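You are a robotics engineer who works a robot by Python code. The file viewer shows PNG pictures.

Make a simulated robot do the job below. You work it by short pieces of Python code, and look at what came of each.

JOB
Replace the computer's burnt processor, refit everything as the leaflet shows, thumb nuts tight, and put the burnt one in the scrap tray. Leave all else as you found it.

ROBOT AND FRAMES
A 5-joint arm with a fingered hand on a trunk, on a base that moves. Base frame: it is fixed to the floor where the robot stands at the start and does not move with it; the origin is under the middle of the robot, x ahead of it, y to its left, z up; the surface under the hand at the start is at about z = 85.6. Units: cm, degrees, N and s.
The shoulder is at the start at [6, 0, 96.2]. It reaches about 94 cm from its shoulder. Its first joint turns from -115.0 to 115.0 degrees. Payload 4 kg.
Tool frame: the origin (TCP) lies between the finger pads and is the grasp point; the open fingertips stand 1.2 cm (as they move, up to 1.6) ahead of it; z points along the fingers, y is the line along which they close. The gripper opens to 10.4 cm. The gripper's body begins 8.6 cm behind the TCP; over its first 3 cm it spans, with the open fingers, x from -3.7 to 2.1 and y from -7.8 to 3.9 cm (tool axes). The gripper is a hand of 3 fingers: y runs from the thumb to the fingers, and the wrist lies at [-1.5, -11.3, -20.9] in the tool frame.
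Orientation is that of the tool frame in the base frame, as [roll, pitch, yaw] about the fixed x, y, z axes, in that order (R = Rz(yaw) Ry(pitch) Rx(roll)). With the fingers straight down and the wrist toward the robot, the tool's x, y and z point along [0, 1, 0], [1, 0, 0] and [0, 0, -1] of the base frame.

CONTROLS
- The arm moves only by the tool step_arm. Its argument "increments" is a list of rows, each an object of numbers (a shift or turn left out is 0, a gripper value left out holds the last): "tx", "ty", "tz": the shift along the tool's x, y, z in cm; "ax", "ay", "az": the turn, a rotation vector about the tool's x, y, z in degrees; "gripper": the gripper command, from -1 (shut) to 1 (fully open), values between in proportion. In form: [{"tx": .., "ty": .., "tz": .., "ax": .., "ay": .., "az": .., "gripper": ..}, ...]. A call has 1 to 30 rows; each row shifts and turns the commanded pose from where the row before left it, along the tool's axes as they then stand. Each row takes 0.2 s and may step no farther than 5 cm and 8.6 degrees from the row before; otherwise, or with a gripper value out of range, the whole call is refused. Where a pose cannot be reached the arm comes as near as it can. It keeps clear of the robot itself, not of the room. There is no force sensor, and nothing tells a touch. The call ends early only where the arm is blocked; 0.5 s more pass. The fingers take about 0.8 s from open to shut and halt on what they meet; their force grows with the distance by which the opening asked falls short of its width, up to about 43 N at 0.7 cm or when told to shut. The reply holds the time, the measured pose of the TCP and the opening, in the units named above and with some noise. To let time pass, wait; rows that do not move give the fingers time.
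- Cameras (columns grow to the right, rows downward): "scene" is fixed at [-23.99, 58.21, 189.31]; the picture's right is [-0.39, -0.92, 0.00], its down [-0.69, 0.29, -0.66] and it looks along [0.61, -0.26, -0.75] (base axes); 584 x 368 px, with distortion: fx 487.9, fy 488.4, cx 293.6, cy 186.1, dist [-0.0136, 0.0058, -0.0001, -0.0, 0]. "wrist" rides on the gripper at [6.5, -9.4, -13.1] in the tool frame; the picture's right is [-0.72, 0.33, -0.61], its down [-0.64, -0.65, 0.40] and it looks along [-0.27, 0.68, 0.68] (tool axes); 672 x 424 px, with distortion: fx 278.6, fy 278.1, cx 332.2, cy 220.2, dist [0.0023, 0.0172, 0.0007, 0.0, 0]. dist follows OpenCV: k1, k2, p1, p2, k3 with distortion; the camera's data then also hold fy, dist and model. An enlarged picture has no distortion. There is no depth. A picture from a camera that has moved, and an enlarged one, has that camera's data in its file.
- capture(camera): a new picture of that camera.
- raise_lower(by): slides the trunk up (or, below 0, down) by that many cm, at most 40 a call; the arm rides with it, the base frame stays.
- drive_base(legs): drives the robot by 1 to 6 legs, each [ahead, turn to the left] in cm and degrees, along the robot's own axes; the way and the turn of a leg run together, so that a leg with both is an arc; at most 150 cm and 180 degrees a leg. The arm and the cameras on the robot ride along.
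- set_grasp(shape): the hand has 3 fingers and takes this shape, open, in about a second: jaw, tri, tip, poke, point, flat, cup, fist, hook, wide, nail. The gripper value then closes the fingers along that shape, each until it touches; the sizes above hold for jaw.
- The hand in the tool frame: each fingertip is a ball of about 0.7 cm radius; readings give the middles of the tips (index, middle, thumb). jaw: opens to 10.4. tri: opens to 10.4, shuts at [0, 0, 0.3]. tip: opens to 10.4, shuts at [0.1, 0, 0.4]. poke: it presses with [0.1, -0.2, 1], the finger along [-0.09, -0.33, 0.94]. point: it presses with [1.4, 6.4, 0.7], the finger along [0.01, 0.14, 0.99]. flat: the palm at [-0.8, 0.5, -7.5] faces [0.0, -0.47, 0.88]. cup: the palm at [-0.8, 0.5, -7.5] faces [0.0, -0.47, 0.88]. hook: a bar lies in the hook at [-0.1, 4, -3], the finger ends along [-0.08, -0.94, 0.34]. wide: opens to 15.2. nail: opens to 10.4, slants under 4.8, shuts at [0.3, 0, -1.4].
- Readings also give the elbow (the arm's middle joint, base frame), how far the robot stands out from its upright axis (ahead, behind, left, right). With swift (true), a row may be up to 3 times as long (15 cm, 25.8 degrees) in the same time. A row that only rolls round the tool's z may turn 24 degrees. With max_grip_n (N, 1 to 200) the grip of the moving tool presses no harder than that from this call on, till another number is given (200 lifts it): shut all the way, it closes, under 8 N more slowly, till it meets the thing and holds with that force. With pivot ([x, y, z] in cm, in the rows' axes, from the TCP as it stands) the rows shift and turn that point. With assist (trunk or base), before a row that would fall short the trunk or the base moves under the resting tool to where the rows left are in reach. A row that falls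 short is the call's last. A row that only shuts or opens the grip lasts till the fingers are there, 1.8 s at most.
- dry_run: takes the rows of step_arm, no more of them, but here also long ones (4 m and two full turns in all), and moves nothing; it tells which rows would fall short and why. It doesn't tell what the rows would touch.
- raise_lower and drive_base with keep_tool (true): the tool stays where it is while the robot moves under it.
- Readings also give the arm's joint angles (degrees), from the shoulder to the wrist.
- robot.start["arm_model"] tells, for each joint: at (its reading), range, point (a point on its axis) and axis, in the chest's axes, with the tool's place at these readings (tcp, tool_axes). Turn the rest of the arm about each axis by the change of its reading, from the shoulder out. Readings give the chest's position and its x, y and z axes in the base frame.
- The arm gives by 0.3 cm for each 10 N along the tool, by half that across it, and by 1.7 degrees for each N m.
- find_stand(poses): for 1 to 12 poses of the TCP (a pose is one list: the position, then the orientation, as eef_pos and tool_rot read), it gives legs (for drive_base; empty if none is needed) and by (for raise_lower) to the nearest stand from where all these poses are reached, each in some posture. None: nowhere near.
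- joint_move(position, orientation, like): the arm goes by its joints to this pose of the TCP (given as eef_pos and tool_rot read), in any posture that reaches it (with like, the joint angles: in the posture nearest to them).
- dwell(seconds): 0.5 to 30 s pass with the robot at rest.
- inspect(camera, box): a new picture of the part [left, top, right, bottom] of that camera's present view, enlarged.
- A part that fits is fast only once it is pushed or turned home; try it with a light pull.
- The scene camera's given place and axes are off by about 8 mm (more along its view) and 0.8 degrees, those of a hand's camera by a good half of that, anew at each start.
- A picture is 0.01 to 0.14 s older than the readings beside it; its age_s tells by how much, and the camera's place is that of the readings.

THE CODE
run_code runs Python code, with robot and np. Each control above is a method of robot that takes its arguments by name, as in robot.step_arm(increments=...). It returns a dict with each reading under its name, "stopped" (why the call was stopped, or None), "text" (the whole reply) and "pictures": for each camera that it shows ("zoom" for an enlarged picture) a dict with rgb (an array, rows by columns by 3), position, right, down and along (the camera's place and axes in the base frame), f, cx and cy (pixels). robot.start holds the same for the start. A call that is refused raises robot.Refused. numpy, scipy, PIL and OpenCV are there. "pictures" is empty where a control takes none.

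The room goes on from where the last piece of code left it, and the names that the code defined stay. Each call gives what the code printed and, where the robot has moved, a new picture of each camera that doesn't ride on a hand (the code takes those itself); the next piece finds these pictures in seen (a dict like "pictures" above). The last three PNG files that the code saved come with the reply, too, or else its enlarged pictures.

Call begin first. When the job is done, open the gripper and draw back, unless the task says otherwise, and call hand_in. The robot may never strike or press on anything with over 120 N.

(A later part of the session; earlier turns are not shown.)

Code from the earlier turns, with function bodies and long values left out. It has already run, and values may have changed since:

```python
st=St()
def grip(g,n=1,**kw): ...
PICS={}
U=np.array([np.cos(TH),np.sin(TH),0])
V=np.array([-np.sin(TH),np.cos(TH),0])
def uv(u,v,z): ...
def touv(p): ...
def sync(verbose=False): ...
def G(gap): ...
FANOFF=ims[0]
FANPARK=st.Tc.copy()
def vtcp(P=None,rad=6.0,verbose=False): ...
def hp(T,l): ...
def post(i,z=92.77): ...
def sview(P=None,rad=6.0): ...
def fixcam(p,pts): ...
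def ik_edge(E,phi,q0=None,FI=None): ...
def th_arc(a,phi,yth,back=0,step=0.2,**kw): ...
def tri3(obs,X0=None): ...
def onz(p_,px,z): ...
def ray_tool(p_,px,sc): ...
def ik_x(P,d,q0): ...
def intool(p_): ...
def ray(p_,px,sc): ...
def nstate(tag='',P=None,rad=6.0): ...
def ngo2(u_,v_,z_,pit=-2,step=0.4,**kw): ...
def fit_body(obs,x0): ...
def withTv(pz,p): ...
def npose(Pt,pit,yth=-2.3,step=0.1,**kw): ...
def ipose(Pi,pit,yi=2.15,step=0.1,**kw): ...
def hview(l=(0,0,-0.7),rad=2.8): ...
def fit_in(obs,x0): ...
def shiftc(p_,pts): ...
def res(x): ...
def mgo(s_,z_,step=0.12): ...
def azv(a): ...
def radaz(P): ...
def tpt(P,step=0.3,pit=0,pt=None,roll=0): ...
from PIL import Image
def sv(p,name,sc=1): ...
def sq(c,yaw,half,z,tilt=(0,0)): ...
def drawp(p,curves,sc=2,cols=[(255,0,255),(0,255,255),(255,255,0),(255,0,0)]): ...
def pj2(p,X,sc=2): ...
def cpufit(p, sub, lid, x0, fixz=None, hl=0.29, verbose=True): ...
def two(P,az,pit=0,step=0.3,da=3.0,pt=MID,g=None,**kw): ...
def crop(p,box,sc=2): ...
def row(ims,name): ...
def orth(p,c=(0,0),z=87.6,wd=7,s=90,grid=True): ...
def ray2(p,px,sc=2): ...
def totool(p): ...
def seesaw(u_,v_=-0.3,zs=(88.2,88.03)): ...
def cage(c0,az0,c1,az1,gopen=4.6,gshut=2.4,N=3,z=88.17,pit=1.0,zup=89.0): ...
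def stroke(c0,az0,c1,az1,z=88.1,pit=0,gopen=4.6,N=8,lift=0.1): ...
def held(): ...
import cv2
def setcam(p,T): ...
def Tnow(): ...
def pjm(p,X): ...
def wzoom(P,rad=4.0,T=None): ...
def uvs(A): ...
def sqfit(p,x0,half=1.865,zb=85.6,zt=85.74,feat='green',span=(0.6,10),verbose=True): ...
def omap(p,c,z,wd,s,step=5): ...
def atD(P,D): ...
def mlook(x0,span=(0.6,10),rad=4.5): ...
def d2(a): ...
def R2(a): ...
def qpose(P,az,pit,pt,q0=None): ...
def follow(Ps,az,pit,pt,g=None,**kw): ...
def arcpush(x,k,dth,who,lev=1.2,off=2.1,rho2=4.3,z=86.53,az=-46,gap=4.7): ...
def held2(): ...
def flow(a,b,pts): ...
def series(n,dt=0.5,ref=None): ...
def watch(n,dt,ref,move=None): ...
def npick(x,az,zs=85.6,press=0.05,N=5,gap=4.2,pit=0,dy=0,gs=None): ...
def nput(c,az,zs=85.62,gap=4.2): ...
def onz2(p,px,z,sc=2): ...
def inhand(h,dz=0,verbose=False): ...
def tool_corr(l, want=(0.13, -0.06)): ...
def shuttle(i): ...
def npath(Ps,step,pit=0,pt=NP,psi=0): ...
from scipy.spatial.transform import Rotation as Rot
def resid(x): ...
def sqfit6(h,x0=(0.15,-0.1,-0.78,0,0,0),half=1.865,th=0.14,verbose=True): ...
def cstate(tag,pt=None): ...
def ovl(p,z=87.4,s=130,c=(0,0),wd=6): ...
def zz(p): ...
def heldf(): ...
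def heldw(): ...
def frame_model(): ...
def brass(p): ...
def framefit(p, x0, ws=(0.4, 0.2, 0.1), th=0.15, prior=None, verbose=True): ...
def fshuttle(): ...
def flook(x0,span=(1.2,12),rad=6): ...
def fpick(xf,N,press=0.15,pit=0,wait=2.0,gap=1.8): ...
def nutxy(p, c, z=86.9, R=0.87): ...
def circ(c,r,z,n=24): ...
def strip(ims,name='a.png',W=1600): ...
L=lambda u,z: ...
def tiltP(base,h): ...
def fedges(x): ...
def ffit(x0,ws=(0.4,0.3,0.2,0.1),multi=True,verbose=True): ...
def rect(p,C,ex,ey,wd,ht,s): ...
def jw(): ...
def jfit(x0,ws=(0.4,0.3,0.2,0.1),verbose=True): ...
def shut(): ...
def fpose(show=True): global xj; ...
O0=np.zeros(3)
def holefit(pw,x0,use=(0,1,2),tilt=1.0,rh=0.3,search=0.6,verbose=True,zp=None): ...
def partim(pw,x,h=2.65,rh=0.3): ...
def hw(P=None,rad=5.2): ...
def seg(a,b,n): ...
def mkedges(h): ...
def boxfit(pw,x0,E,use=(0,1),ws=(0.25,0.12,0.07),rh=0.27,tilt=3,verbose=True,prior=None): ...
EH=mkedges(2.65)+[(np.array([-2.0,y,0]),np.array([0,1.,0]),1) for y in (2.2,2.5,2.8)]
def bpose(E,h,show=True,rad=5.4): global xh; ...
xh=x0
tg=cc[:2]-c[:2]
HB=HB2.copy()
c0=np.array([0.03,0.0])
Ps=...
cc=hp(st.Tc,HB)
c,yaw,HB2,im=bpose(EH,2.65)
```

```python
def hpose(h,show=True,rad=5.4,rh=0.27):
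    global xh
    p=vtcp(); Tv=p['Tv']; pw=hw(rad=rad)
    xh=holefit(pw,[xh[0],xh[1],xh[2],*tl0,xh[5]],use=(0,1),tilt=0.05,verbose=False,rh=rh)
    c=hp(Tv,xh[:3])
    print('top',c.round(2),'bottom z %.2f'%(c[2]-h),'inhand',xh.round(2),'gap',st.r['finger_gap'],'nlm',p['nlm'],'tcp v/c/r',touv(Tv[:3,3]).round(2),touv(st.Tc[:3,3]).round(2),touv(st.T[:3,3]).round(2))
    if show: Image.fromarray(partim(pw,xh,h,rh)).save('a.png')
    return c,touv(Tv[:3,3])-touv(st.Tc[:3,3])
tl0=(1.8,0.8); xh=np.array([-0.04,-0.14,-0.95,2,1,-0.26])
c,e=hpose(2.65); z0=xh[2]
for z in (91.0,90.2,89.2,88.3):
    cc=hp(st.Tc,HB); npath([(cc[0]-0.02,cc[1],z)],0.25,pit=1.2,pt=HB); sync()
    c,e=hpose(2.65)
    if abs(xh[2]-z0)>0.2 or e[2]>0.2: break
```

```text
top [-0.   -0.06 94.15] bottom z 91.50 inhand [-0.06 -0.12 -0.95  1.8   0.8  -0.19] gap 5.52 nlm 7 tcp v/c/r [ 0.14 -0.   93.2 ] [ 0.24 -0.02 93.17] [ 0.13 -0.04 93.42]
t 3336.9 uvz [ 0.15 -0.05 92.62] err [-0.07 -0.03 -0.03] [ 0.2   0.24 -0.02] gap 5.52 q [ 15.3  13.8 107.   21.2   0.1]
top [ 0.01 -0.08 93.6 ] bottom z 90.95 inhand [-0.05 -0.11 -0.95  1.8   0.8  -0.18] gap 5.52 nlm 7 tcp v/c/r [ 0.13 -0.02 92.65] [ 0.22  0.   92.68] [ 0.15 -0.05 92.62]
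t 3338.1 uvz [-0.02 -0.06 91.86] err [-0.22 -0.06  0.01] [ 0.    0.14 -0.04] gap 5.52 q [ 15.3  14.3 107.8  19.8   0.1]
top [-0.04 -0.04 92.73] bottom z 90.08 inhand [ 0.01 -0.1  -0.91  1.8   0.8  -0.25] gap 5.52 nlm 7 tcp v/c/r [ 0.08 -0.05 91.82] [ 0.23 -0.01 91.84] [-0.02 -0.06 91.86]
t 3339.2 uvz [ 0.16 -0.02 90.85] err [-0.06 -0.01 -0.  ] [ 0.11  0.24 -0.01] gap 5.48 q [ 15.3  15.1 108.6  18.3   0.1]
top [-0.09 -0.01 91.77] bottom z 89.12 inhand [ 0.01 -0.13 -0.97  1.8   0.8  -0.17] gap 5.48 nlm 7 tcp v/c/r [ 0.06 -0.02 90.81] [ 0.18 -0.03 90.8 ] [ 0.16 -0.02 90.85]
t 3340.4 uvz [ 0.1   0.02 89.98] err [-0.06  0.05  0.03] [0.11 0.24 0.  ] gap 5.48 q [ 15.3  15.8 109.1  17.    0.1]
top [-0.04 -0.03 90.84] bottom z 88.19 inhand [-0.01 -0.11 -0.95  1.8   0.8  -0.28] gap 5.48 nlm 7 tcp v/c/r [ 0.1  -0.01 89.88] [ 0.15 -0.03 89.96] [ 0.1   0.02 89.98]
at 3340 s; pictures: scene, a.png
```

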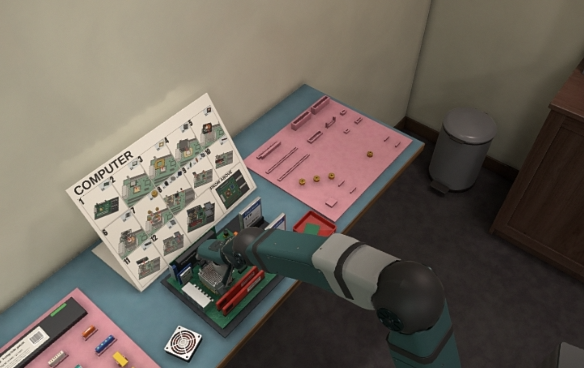

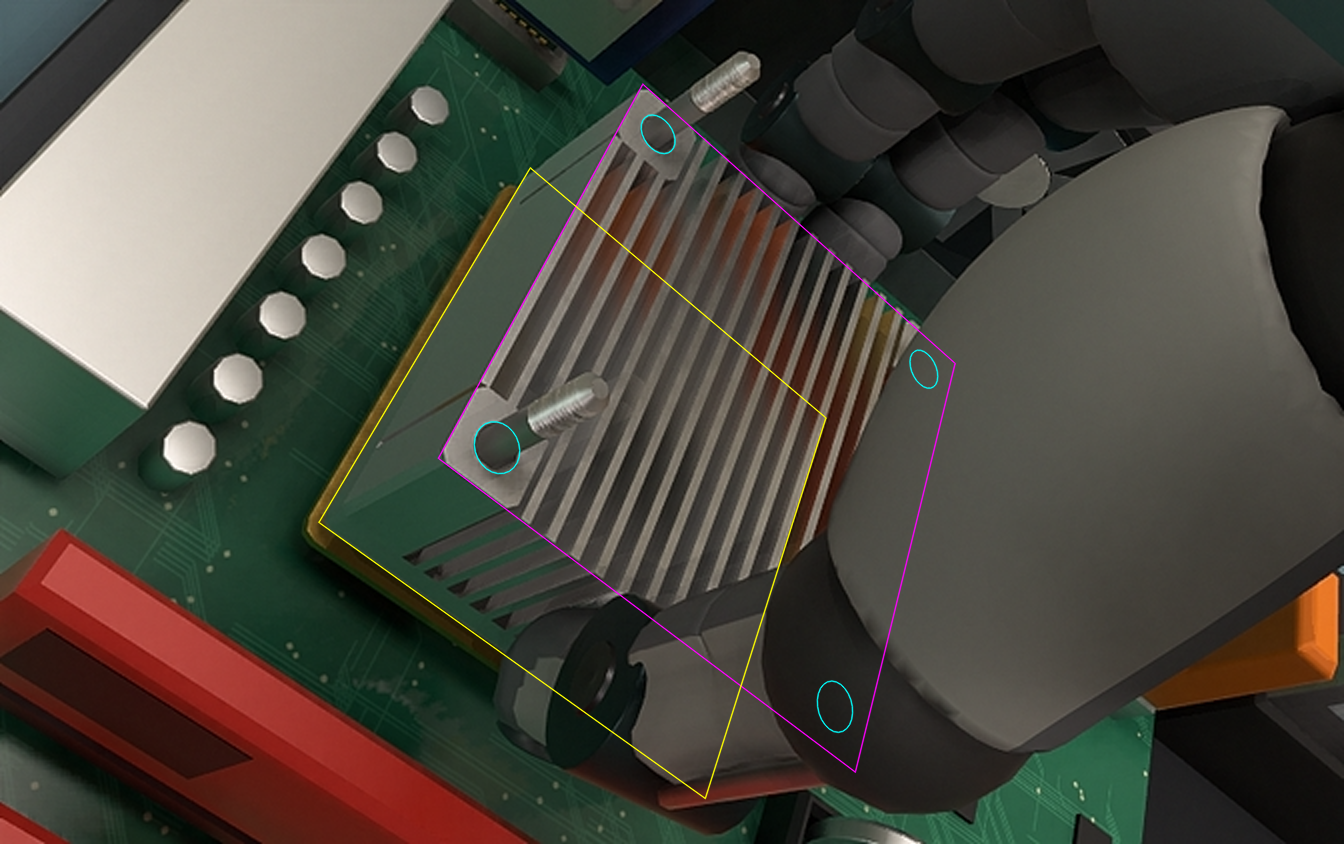

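```python
cc=hp(st.Tc,HB); npath([(cc[0],cc[1],87.6)],0.14,pit=1.0,pt=HB); sync()
c,e=hpose(2.65,show=False)
grip(G(6.35),3); c,e=hpose(2.65,show=False)
cc=touv(st.Tc[:3,3]); npath([(0.1,0.05,cc[2]+0.6),(0.1,0.05,92),(0,0,96.5)],0.7,pit=0,pt=O0); sync()
p=vtcp(); pw=setcam(wzoom(uv(0,0,89.5),5.5),p['Tv'])
Image.fromarray(drawp(pw,[sq((0,0),0,3.0,87.6),sq((0,0),0,3.0,90.3)],sc=2)).save('a.png')
```

```text
t 3341.9 uvz [ 0.17  0.01 89.48] err [0.02 0.03 0.23] [ 0.1  -0.16 -0.  ] gap 5.47 q [ 15.3  16.3 109.3  16.2   0.1]
top [-0.04 -0.04 90.54] bottom z 87.89 inhand [-0.02 -0.15 -1.02  1.8   0.8  -0.27] gap 5.47 nlm 7 tcp v/c/r [ 0.13 -0.02 89.52] [ 0.15 -0.08 89.31] [ 0.17  0.01 89.48]
t 3343.3 uvz [ 0.2  -0.03 89.18] err [ 0.05  0.05 -0.13] [ 0.1  -0.06 -0.01] gap 6.35 q [ 15.3  16.5 109.5  16.    0.1]
top [-0.06 -0.03 90.56] bottom z 87.91 inhand [-0.01 -0.18 -1.32  1.8   0.8  -0.22] gap 6.35 nlm 7 tcp v/c/r [ 0.14 -0.02 89.24] [ 0.15 -0.08 89.31] [ 0.2  -0.03 89.18]
t 3345.8 uvz [ 0.09  0.22 96.4 ] err [ 0.09  0.22 -0.1 ] [-0.   -0.26 -0.14] gap 6.35 q [ 15.2  11.6 103.1  27.9   0.2]
at 3346 s; pictures: scene, a.png
```

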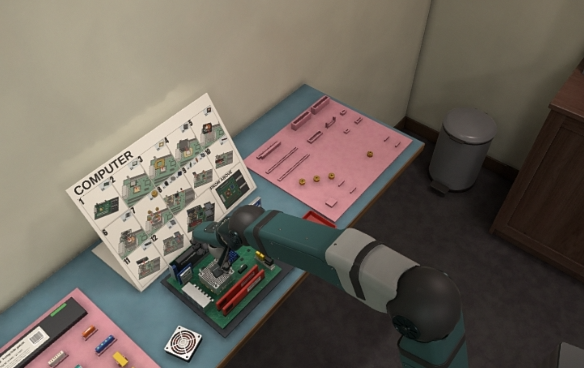

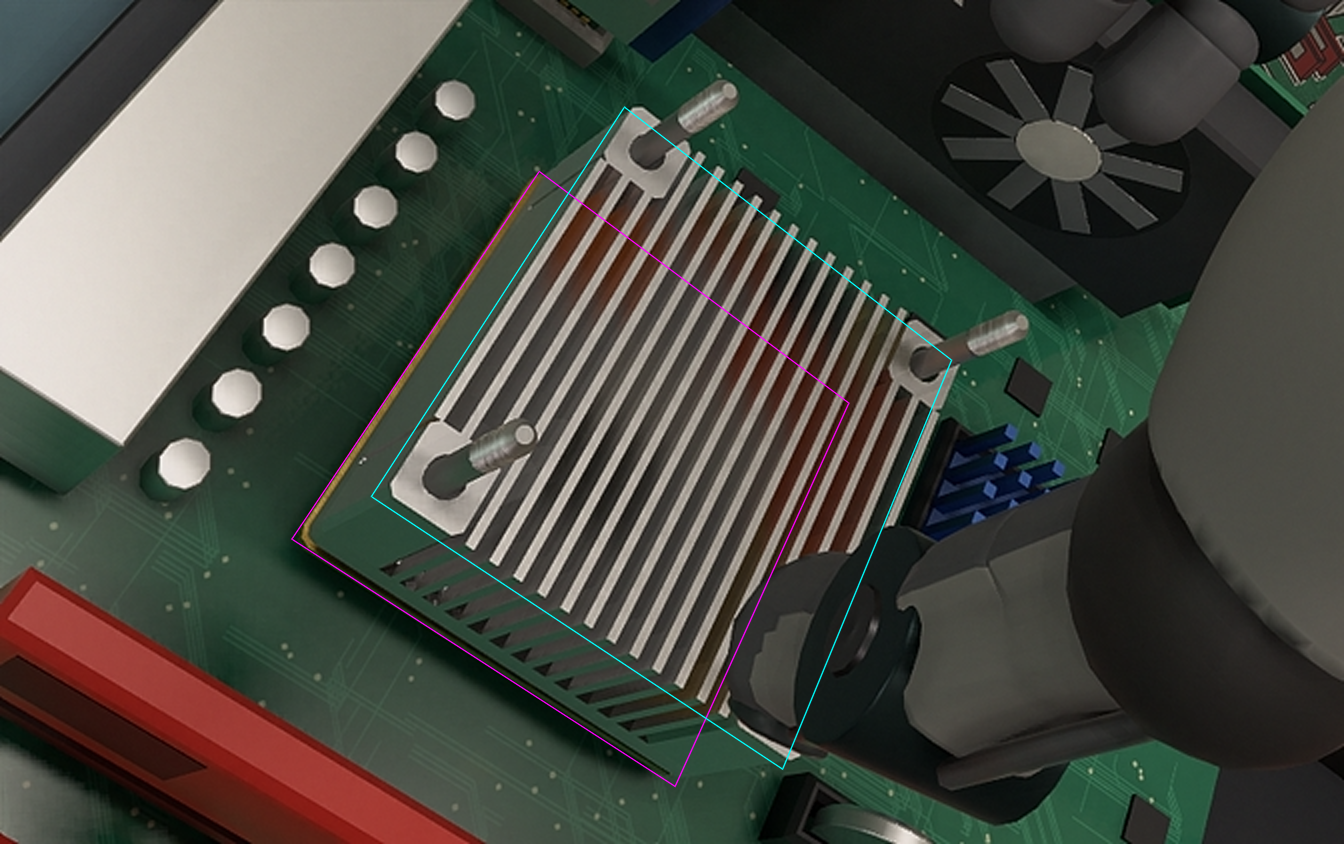

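```python
import glob
fs_=sorted(glob.glob('*_zoom.png'),key=lambda f:int(f.split('_')[0])); print(len(fs_),fs_[:3],fs_[-3:])
print(len(glob.glob('*')), [f for f in glob.glob('*') if not f[0].isdigit()][:60])
print(list(PICS.keys()))
cands=[k for k,v in globals().items() if isinstance(v,dict) and 'rgb' in v and 'position' in v]; print(cands)
im_=Image.open(fs_[-1]); print(im_.info)
```

```text
0 [] []
18 ['now.json', 'w2.png', 'cal.pkl', 'a.png', 'c.png', 's.png', 'w4.png', 'z1.png', 'tip_w.png', 'e.png', 'printed.txt', 'w5.png', 'nail_w.png', 'pics', 'w3.png', 'w1.png', 'f.png', 'b.png']
['w1', 'w2', 'w3', 'w4', 'z1', 'a', 'w5', 'tip_w', 'tip_s', 'nail_w', 'nail_s', ('hand', 'tip', 0.3), ('hand', 'tip', -0.5), ('hand', 'nail', -0.1), ('hand', 'nail', -0.5), ('hand', 'jaw', 0.3), ('hand', 'jaw', -0.2), ('h2', 'tip', 6.0), ('h2', 'tip', 3.75), ('h2', 'jaw', 6.0), ('h2', 'jaw', 3.75), ('h2', 'nail', 6.4), ('h2', 'nail', 5.8), ('h2', 'nail', 4.6), ('h2', 'nail', 3.6)]
['S0', 'w', 'w1', 'w2', 'w3', 'a', 'b', 'p', 'h', 'p0', 's', 'h0', 'm1', 'z1', 'm2', 'z2', 'm3', 'z3', 'FANOFF', 'ref', 'HSOFF', 'p1', 'p2', 'p3', 'FRG', 'hq', 'pz', 'pN', 'pA', 'zS', 'zS2', 'pB', 'pC', 'pD', 'zt', 'pz2', 'vtcp_cache', 'ps0', 'pw', 'pc', 'pa', 'pb', 'pf', 'p_', 't2', 't1', 'pzz', 'a_', 'b_', 'tb', 'pe', 'psc', 'zi', 'zi_', 'zt_', 'b0', 'h1', 'ps_', 'ha', 'hb', 'hb2', 'hb3', 'hb4', 'hb5', 'pr', 'h2', 'ho', 'hv', 'hz', 'pT', 'h_', 'za', 'zb', 'zc', 'hw2', 'pn', 'd2_', 'pt_', 'pv']
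Traceback (most recent call last):
  File "code411", line 6, in <module>
    im_=Image.open(fs_[-1]); print(im_.info)
                   ~~~^^^^
IndexError: list index out of range
at 3346 s; pictures: none, as the robot has not moved
```

```python
print([k for k in FANOFF.keys()], touv(np.array(FANOFF['position'])))
ims=[]
for q_ in (FANOFF,p):
    ims.append(drawp(q_,[sq((0,0),0,3.0,90.3),sq((0,0),0,3.0,90.55),np.array([post(i) for i in (0,1,2,3,0)])],sc=2))
Image.fromarray(ims[0]).save('a.png'); Image.fromarray(ims[1]).save('b.png')
```

```text
['position', 'right', 'down', 'along', 'f', 'cx', 'cy', 'age_s', 'rgb', 'T', 'fixed'] [ -9.61   6.72 108.3 ]
at 3346 s; pictures: a.png, b.png
```

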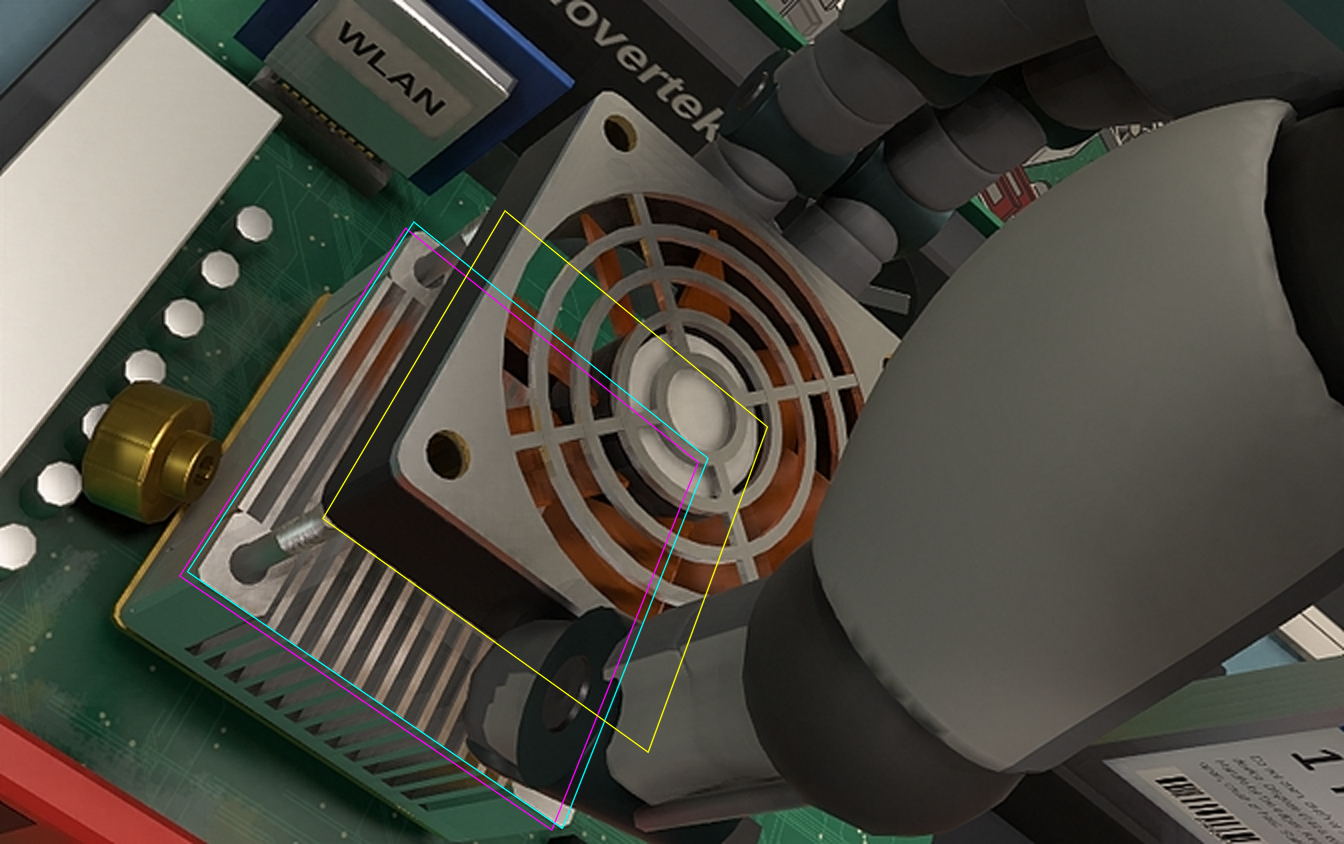

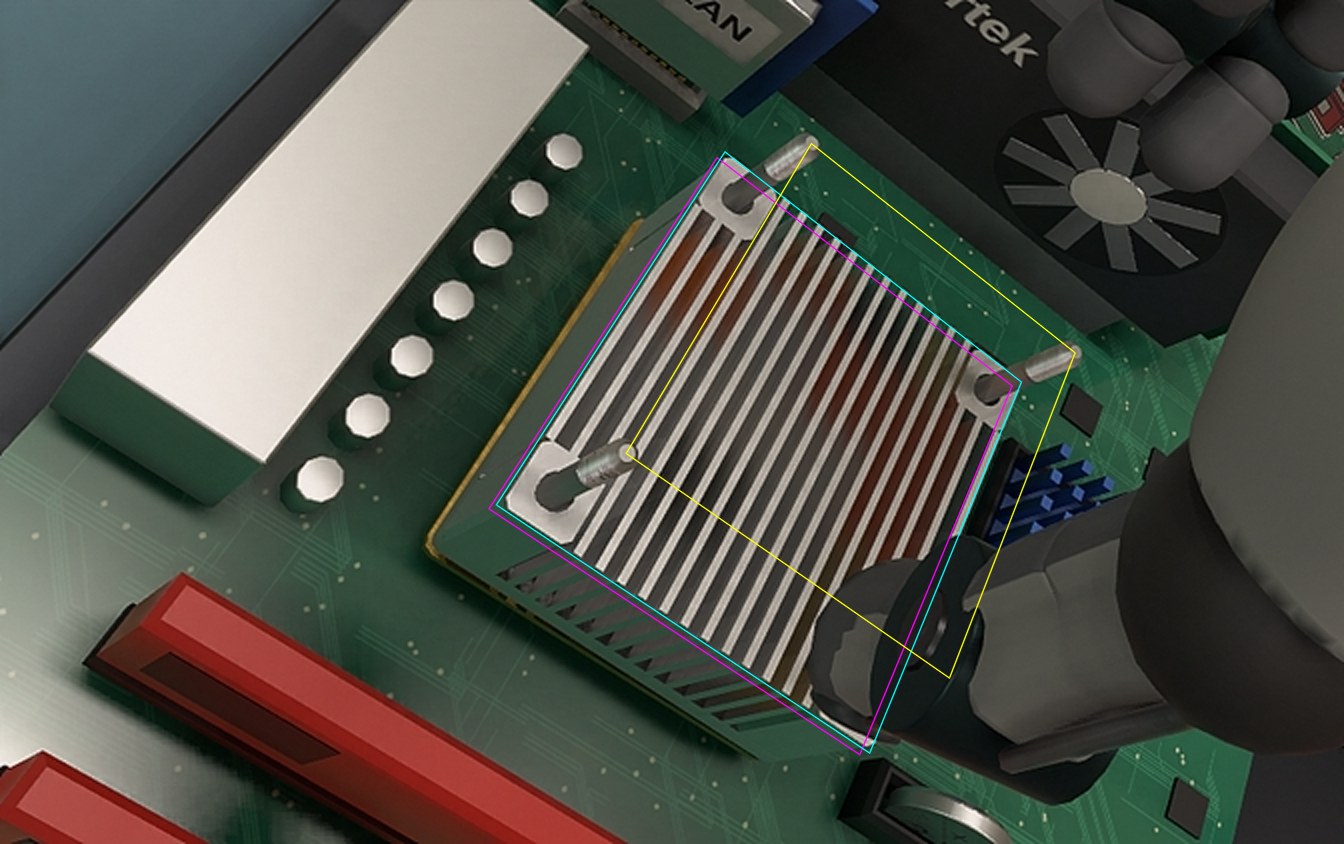

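```python
fp=touv(FANPARK[:3,3]); print(fp, radaz(tuple(fp[:2])))
npath([(0,2,97.5),(fp[0],fp[1],96)],2.5,pt=O0); grip(G(7.6),2,max_grip_n=7); sync()
npath([(fp[0],fp[1],89.8)],1.5,pt=O0); sync()
pw=setcam(wzoom(uv(fp[0],fp[1],86.3),5.2),np.eye(4))
xg=holefit(pw,[0,0,3.1,0,0,0],tilt=0.2,rh=0.27); print(hp(Tnow(),xg[:3]))
Image.fromarray(partim(pw,xg,h=1.45,rh=0.27)).save('a.png')
s=sview(uv(fp[0],fp[1],86.3),4.5); sv(s,'b.png',2)
```

```text
[-5.   15.5  85.95] 16.531364000521
t 3347.8 uvz [-5.15 15.32 96.2 ] err [-0.15 -0.18  0.2 ] [ 0.06  0.14 -0.2 ] gap 6.35 q [ -1.6   8.  108.   27.1   0.2]
t 3348.6 uvz [-5.16 15.34 96.19] err [-0.16 -0.16  0.19] [ 0.06  0.14 -0.2 ] gap 7.59 q [ -1.7   8.  108.   27.2   0.2]
t 3350.1 uvz [-5.07 15.42 89.89] err [-0.07 -0.08  0.09] [ 0.06  0.14 -0.21] gap 7.59 q [ -1.6  12.6 113.4  17.1   0.2]
holes [ 0.07  0.14  3.15 -0.03 -0.03 -0.47] res 0.2 gap 7.59
[-4.91 15.57 86.7 ]
at 3350 s; pictures: scene, a.png, b.png
```

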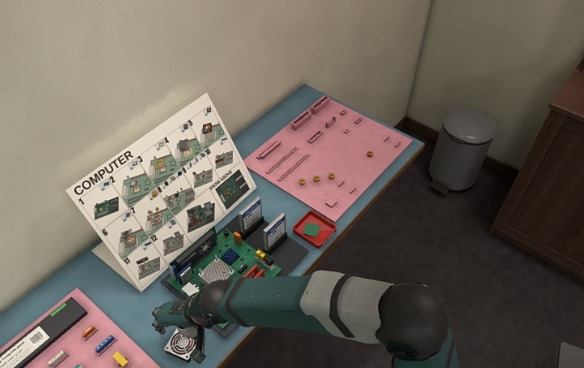

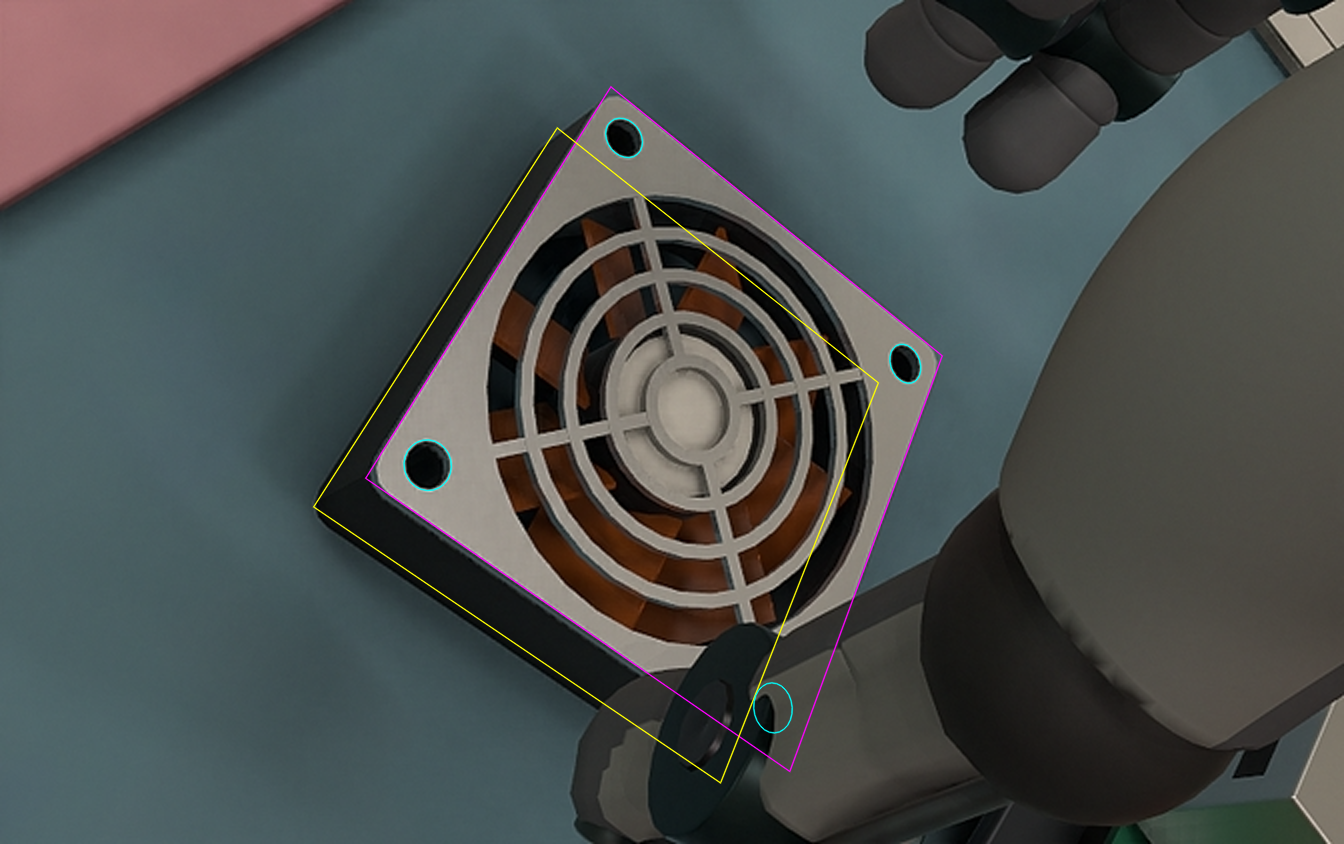

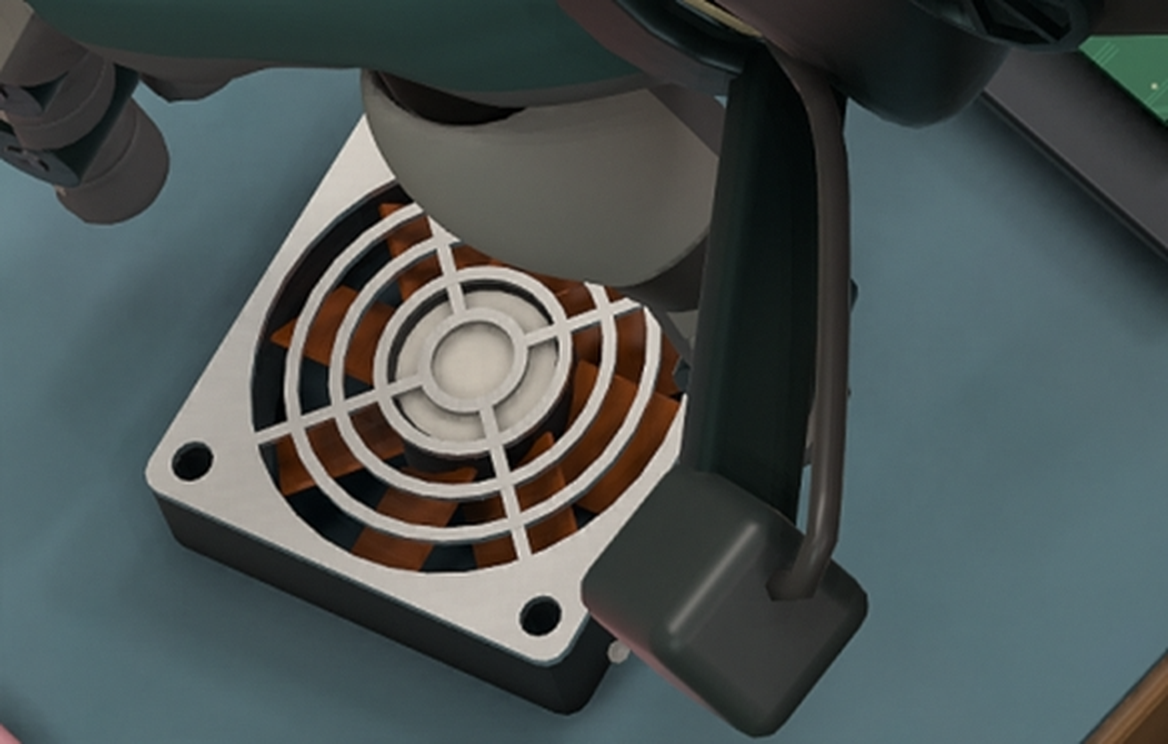

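```python
T=Tnow(); Rg=Rot.from_rotvec(np.radians(xg[3:])).as_matrix()
def gam(im,g=0.5): return (255*(np.asarray(im)/255.)**g).astype(np.uint8)
ims=[]
for l in ((2.6,-2.6,0.4),(2.6,2.6,0.3)):
    P=T[:3,:3]@(xg[:3]+Rg@np.array(l))+T[:3,3]; q_=wzoom(P,1.2); ims.append(gam(q_['rgb']))
strip(ims,'a.png')
P=T[:3,:3]@(xg[:3]+Rg@np.array((2.6,0,0.3)))+T[:3,3]; s=sview(P,2.4); Image.fromarray(cv2.resize(gam(s['rgb']),None,fx=2,fy=2,interpolation=cv2.INTER_CUBIC)).save('b.png')
```

```text
at 3350 s; pictures: a.png, b.png
```

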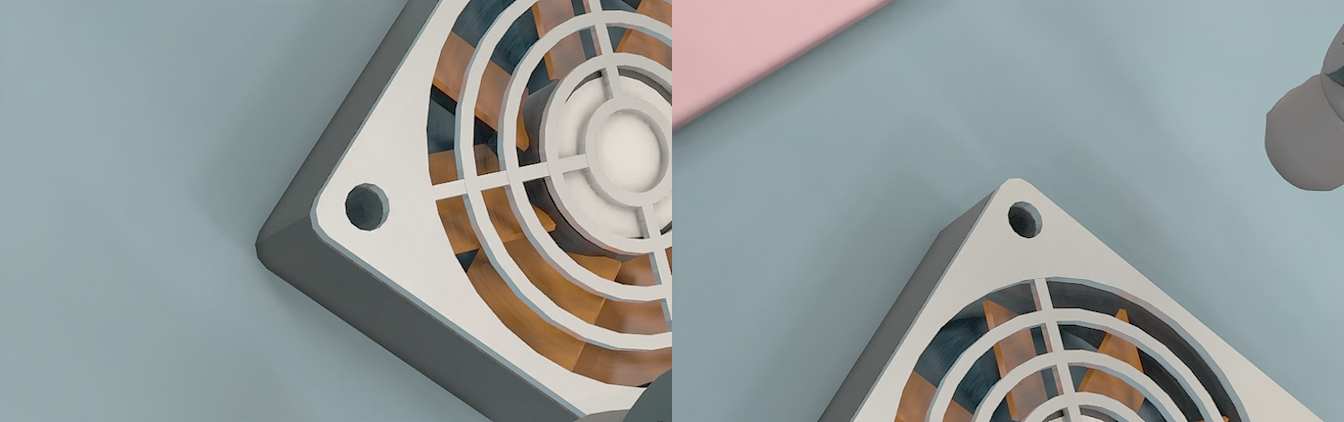

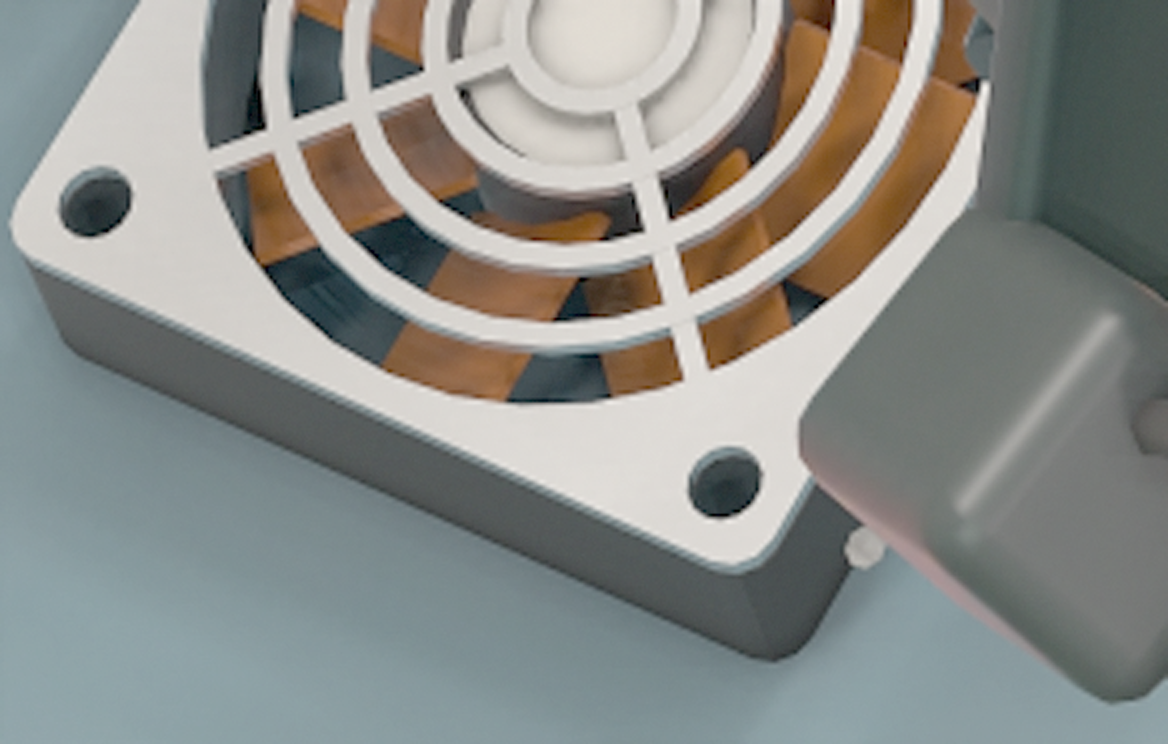

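```python
gc=hp(Tnow(),xg[:3]); GP=np.array([-0.05,-0.05,-0.25])
npath([(gc[0],gc[1],88.2)],0.8,pt=GP); sync()
xg=holefit(hw(),[-0.05,0,1.25,0,0,-0.4],tilt=0.2,rh=0.27); cc=hp(st.Tc,xg[:3]); print(cc)
npath([(cc[0],cc[1],cc[2])],0.4,pt=GP)
xg=holefit(hw(),[*GP,0,0,-0.4],use=(0,1),tilt=0.05,rh=0.27)
grip(G(6.5),2,max_grip_n=7); grip(G(5.3),3); print(st.r['fingertips'])
xg=holefit(hw(),xg,use=(0,1),tilt=0.05,rh=0.27)
npath([(cc[0],cc[1],88.2)],0.3,pt=GP); pw=hw(); xg=holefit(pw,xg,use=(0,1),tilt=0.05,rh=0.27)
def mkedges2(h):
    E=[]
    def add(a,b,n,w=1): 
        P=seg(np.array(a,float),np.array(b,float),n); t=(P[-1]-P[0]); t/=np.linalg.norm(t); E.extend((p,t,w) for p in P)
    add((3,-2.6,0),(3,2.6,0),14); add((2.6,-3,0),(0.9,-3,0),8); add((2.6,3,0),(-1.9,3,0),14)
    a=np.radians(np.arange(-70,200,10)); E.extend((np.array([2.75*np.cos(b),2.75*np.sin(b),0]),np.array([-np.sin(b),np.cos(b),0]),1) for b in a[:0])
    return E
EG=mkedges2(1.6); xg2,im=boxfit(pw,xg,EG,ws=(0.12,0.07))
Image.fromarray(gam(partim(pw,xg2,1.6,0.27),0.7)).save('a.png')
```

```text
t 3351.1 uvz [-4.96 15.53 88.02] err [-0.09 -0.1   0.07] [ 0.16  0.17 -0.3 ] gap 7.59 q [ -1.8  14.4 114.3  14.4   0.3]
holes [-0.09 -0.01  1.28 -0.05 -0.06 -0.42] res 0.4 gap 7.59
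[-4.88 15.51 86.68]
t 3352.4 uvz [-4.87 15.46 86.55] err [-0.02 -0.11  0.12] [ 0.16  0.17 -0.24] gap 7.59 q [ -1.7  16.  114.9  12.3   0.3]
holes [-0.04 -0.13 -0.11 -0.    0.   -0.38] res 0.0 gap 7.59
t 3353.4 uvz [-4.85 15.47 86.56] err [-0.01 -0.11  0.13] [ 0.16  0.17 -0.24] gap 6.47 q [ -1.7  16.  114.9  12.3   0.3]
t 3354.7 uvz [-4.84 15.47 86.57] err [ 0.   -0.1   0.14] [ 0.16  0.17 -0.24] gap 5.55 q [ -1.7  16.  114.9  12.2   0.3]
[[0.59, 3.4, 0.42], [-1.03, 3.48, 0.33], [0.0, -3.62, 0.33]]
holes [-0.04 -0.01 -0.09 -0.   -0.   -0.41] res 0.0 gap 5.55
t 3356.2 uvz [-4.94 15.61 87.92] err [-0.1   0.04 -0.03] [ 0.16  0.17 -0.24] gap 5.55 q [ -1.7  14.7 114.1  14.3   0.3]
holes [-0.03 -0.01 -0.1  -0.   -0.   -0.37] res 0.0 gap 5.55
box [ 0.   -0.05 -0.16  0.37 -0.04 -0.35] n 60 / 60 med 0.19 gap 5.55
at 3356 s; pictures: scene, a.png
```

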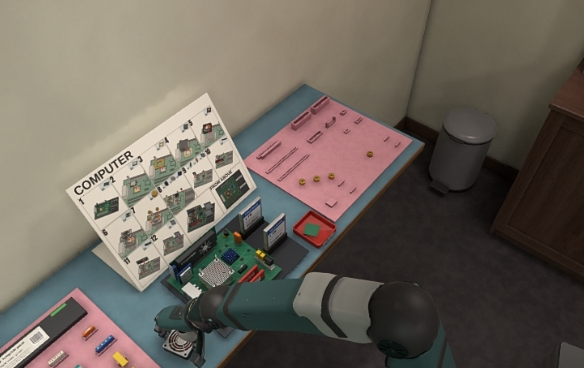

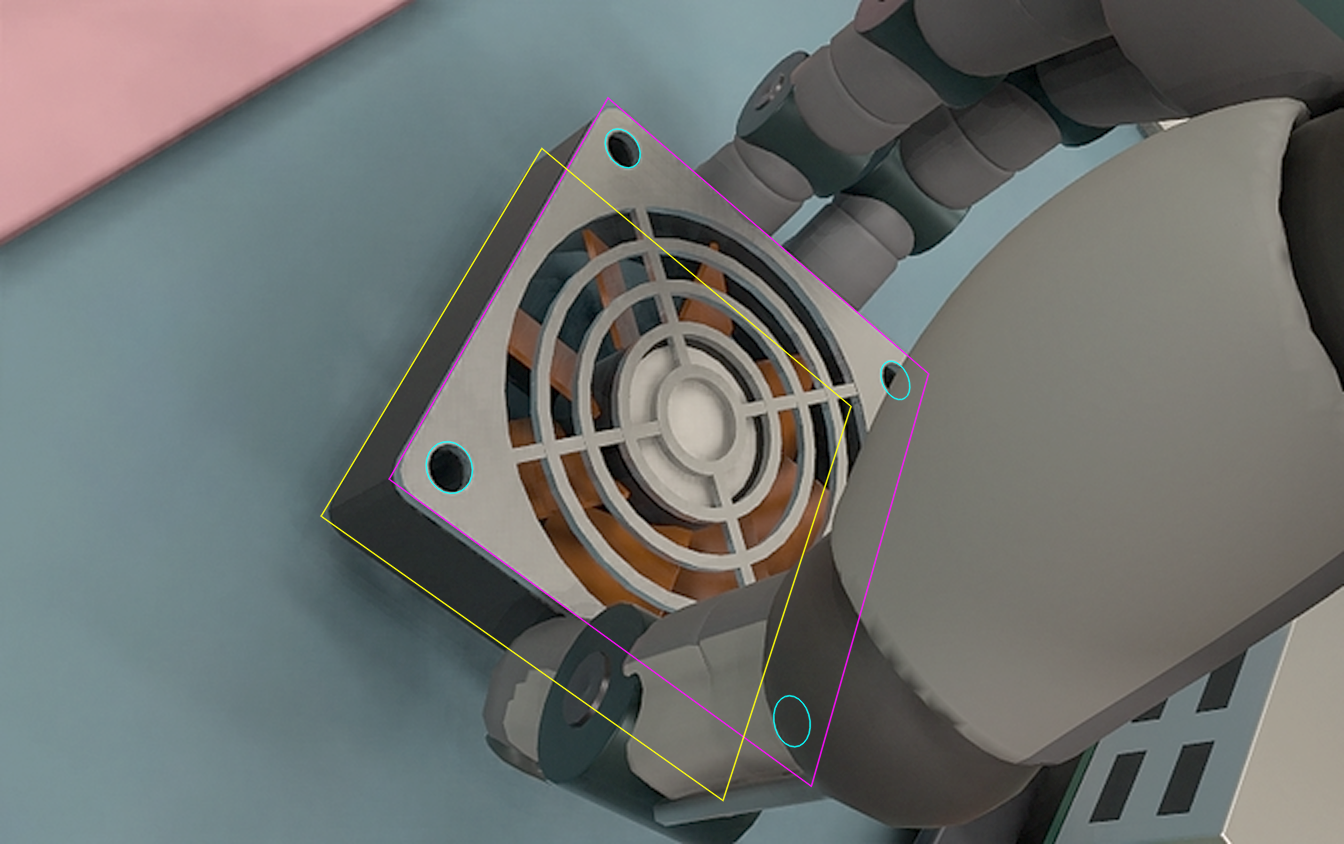

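```python
HB=np.array([-0.02,-0.07,1.38]); xh=xg2.copy(); sync()
npath([(cc[0],cc[1],95.3),(0,3,95.3),(0,0,95.0)],1.6,pt=HB); sync()
npath([(0,0,93.35)],0.55,pit=0.3,pt=HB); sync()
def gpose(show=True,h=1.52):
    global xh
    p=vtcp(); Tv=p['Tv']; pw=hw(rad=5.4)
    x1=holefit(pw,xh,use=(0,1),tilt=0.05,verbose=False,rh=0.27,search=0.4)
    xh,im=boxfit(pw,x1,EG,ws=(0.1,0.07),verbose=False)
    Rl=Rot.from_rotvec(np.radians(xh[3:])).as_matrix(); R=Tv[:3,:3]@Rl; B=xh[:3]+Rl[:,2]*h; c=hp(Tv,B); y=R[:,1]; x_=R[:,0]
    yaw=np.degrees(np.arctan2(y@V,y@U))
    print('bottom',c.round(2),'yaw %.1f pitch %.1f roll %.1f'%(yaw,np.degrees(np.arcsin(y[2])),np.degrees(np.arcsin(x_[2]))),'inhand',xh.round(2),'gap',st.r['finger_gap'],'nlm',p['nlm'],'tcp v/c/r',touv(Tv[:3,3]).round(2),touv(st.Tc[:3,3]).round(2),touv(st.T[:3,3]).round(2))
    if show: Image.fromarray(gam(partim(pw,xh,h,0.27),0.7)).save('a.png')
    return c,yaw,B,touv(Tv[:3,3])-touv(st.Tc[:3,3])
c,yaw,HB2,e=gpose()
```

```text
t 3360.1 uvz [ 0.13  0.17 96.32] err [ 0.07  0.15 -0.06] [ 0.   -0.06 -0.15] gap 5.57 q [ 15.2  11.9 102.6  28.4   0.3]
t 3361.1 uvz [-0.    0.15 94.74] err [-0.06  0.13  0.01] [ 0.01  0.34 -0.05] gap 5.57 q [ 15.2  12.7 104.6  25.6   0.2]
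bottom [ 0.11  0.05 93.16] yaw 0.4 pitch 0.9 roll 0.3 inhand [-0.02  0.03 -0.09 -0.72  0.21 -0.78] gap 5.57 nlm 8 tcp v/c/r [ 0.05  0.07 94.59] [ 0.07  0.05 94.72] [-0.    0.15 94.74]
at 3361 s; pictures: scene, a.png
```

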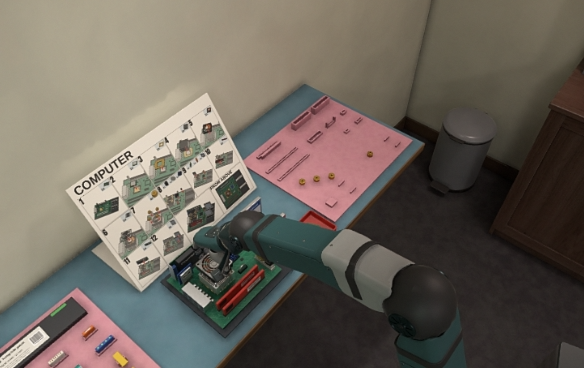

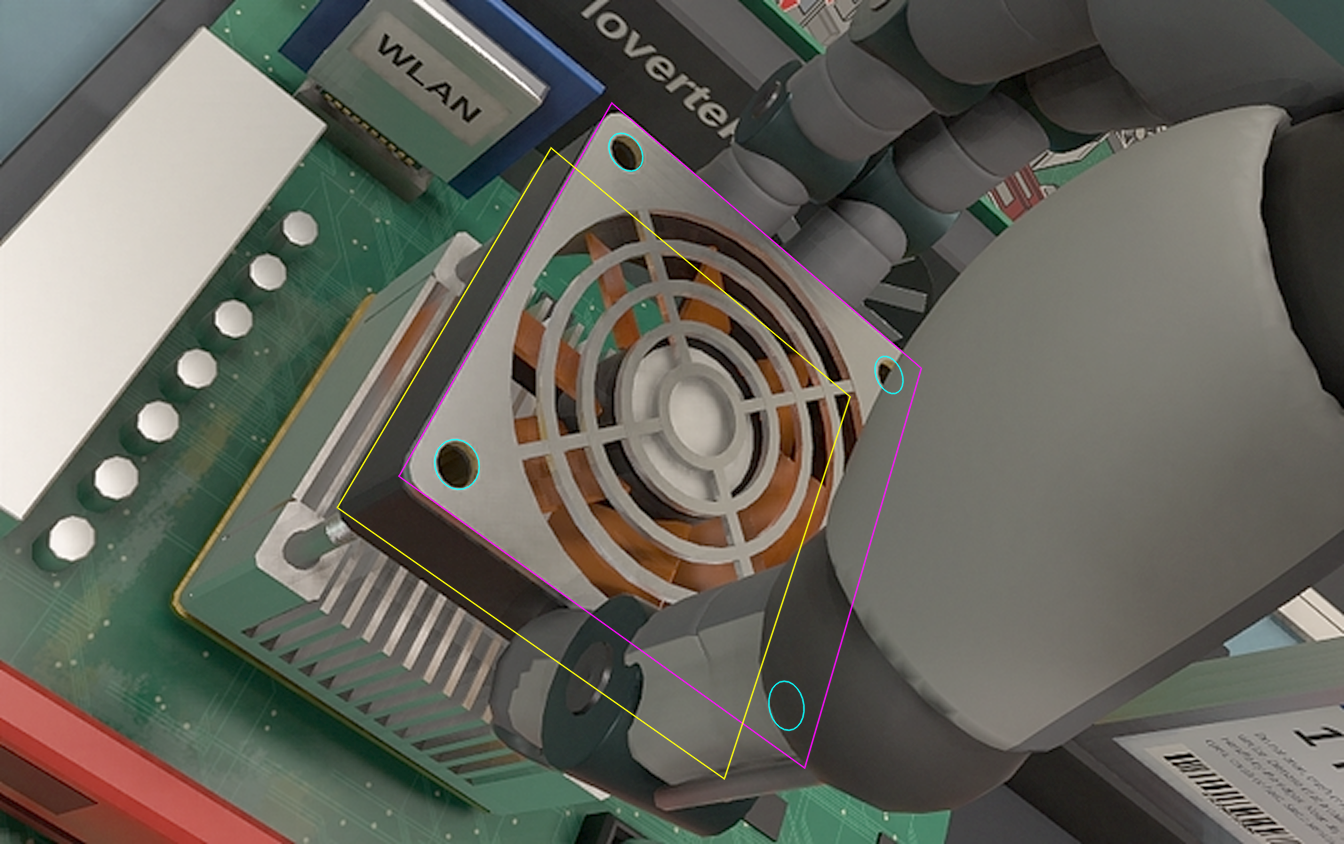

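```python
cc=hp(st.Tc,HB); tg=cc[:2]+np.array([-0.04,-0.04])
npath([(*tg,92.4)],0.18,pit=0.3,pt=HB); sync()
c,yaw,HB2,e=gpose(False)
if abs(xh[2]+0.12)<0.2 and e[2]<0.15:
    c0=hp(st.Tc,HB)[:2]-0.5*(c[:2]-np.array([0.04,0.02]))
    A=np.radians(np.arange(0,361,45)); Zs=np.linspace(92.1,91.8,len(A))
    npath([(c0[0]+0.1*np.cos(a),c0[1]+0.1*np.sin(a),z) for a,z in zip(A,Zs)]+[(*c0,91.75)],0.3,pit=0.3,pt=HB); sync()
    c,yaw,HB2,e=gpose()
```

```text
t 3362.6 uvz [-0.1   0.03 93.74] err [-0.13  0.02 -0.04] [-0.    0.24 -0.14] gap 5.53 q [ 15.3  13.1 105.7  24.1   0.1]
bottom [ 0.11 -0.04 92.24] yaw 0.4 pitch 1.2 roll 0.5 inhand [-0.04  0.11 -0.02 -1.09  0.45 -0.83] gap 5.53 nlm 7 tcp v/c/r [-0.03 -0.01 93.74] [ 0.   -0.03 93.72] [-0.1   0.03 93.74]
t 3364.7 uvz [ 0.05  0.14 93.22] err [0.08 0.14 0.09] [ 0.    0.14 -0.14] gap 5.53 q [ 15.2  13.7 106.   23.1   0.2]
bottom [ 0.21 -0.02 91.6 ] yaw 0.6 pitch 1.5 roll 0.4 inhand [-0.04  0.14  0.   -1.3   0.36 -0.97] gap 5.53 nlm 7 tcp v/c/r [ 0.03  0.01 93.12] [-0.02  0.03 93.14] [ 0.05  0.14 93.22]
at 3365 s; pictures: scene, a.png
```

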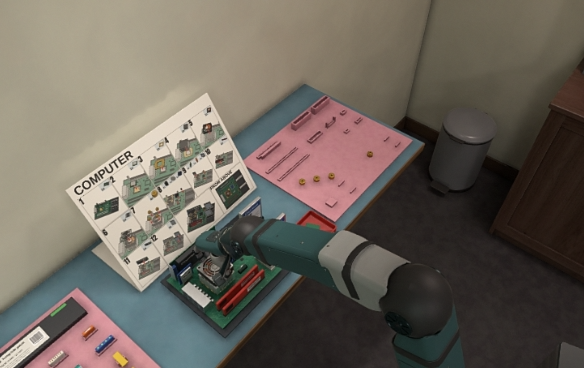

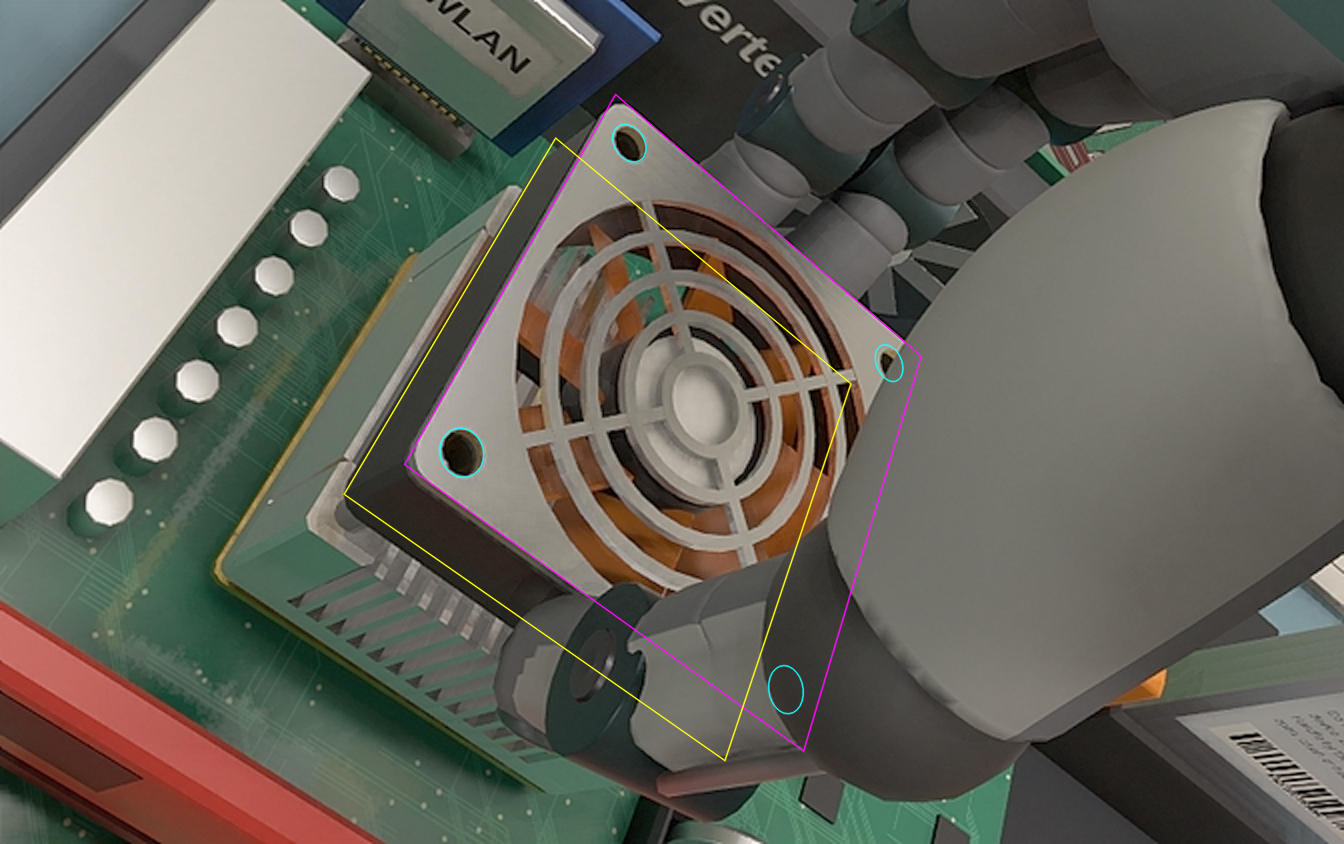

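```python
tl0=(0.2,0.2); xh=np.array([-0.02,-0.03,-0.13,0.2,0.2,-0.5])
c,e=hpose(1.52,show=False); z0=xh[2]
cc=hp(st.Tc,HB); npath([(cc[0],cc[1],91.0)],0.15,pit=0.3,pt=HB); sync()
c,e=hpose(1.52)
```

```text
top [-0.02  0.03 93.37] bottom z 91.85 inhand [ 0.02 -0.05 -0.25  0.2   0.2  -0.34] gap 5.53 nlm 6 tcp v/c/r [ 0.03  0.01 93.12] [-0.02  0.03 93.14] [ 0.05  0.14 93.22]
t 3366.2 uvz [ 0.    0.05 92.37] err [ 0.03  0.02 -0.01] [-0.    0.14 -0.06] gap 5.55 q [ 15.2  14.1 106.8  22.    0.2]
top [-0.08  0.07 92.6 ] bottom z 91.08 inhand [ 0.01 -0.05 -0.23  0.2   0.2  -0.37] gap 5.55 nlm 7 tcp v/c/r [-0.03  0.06 92.36] [-0.02  0.01 92.35] [ 0.    0.05 92.37]
at 3366 s; pictures: scene, a.png
```

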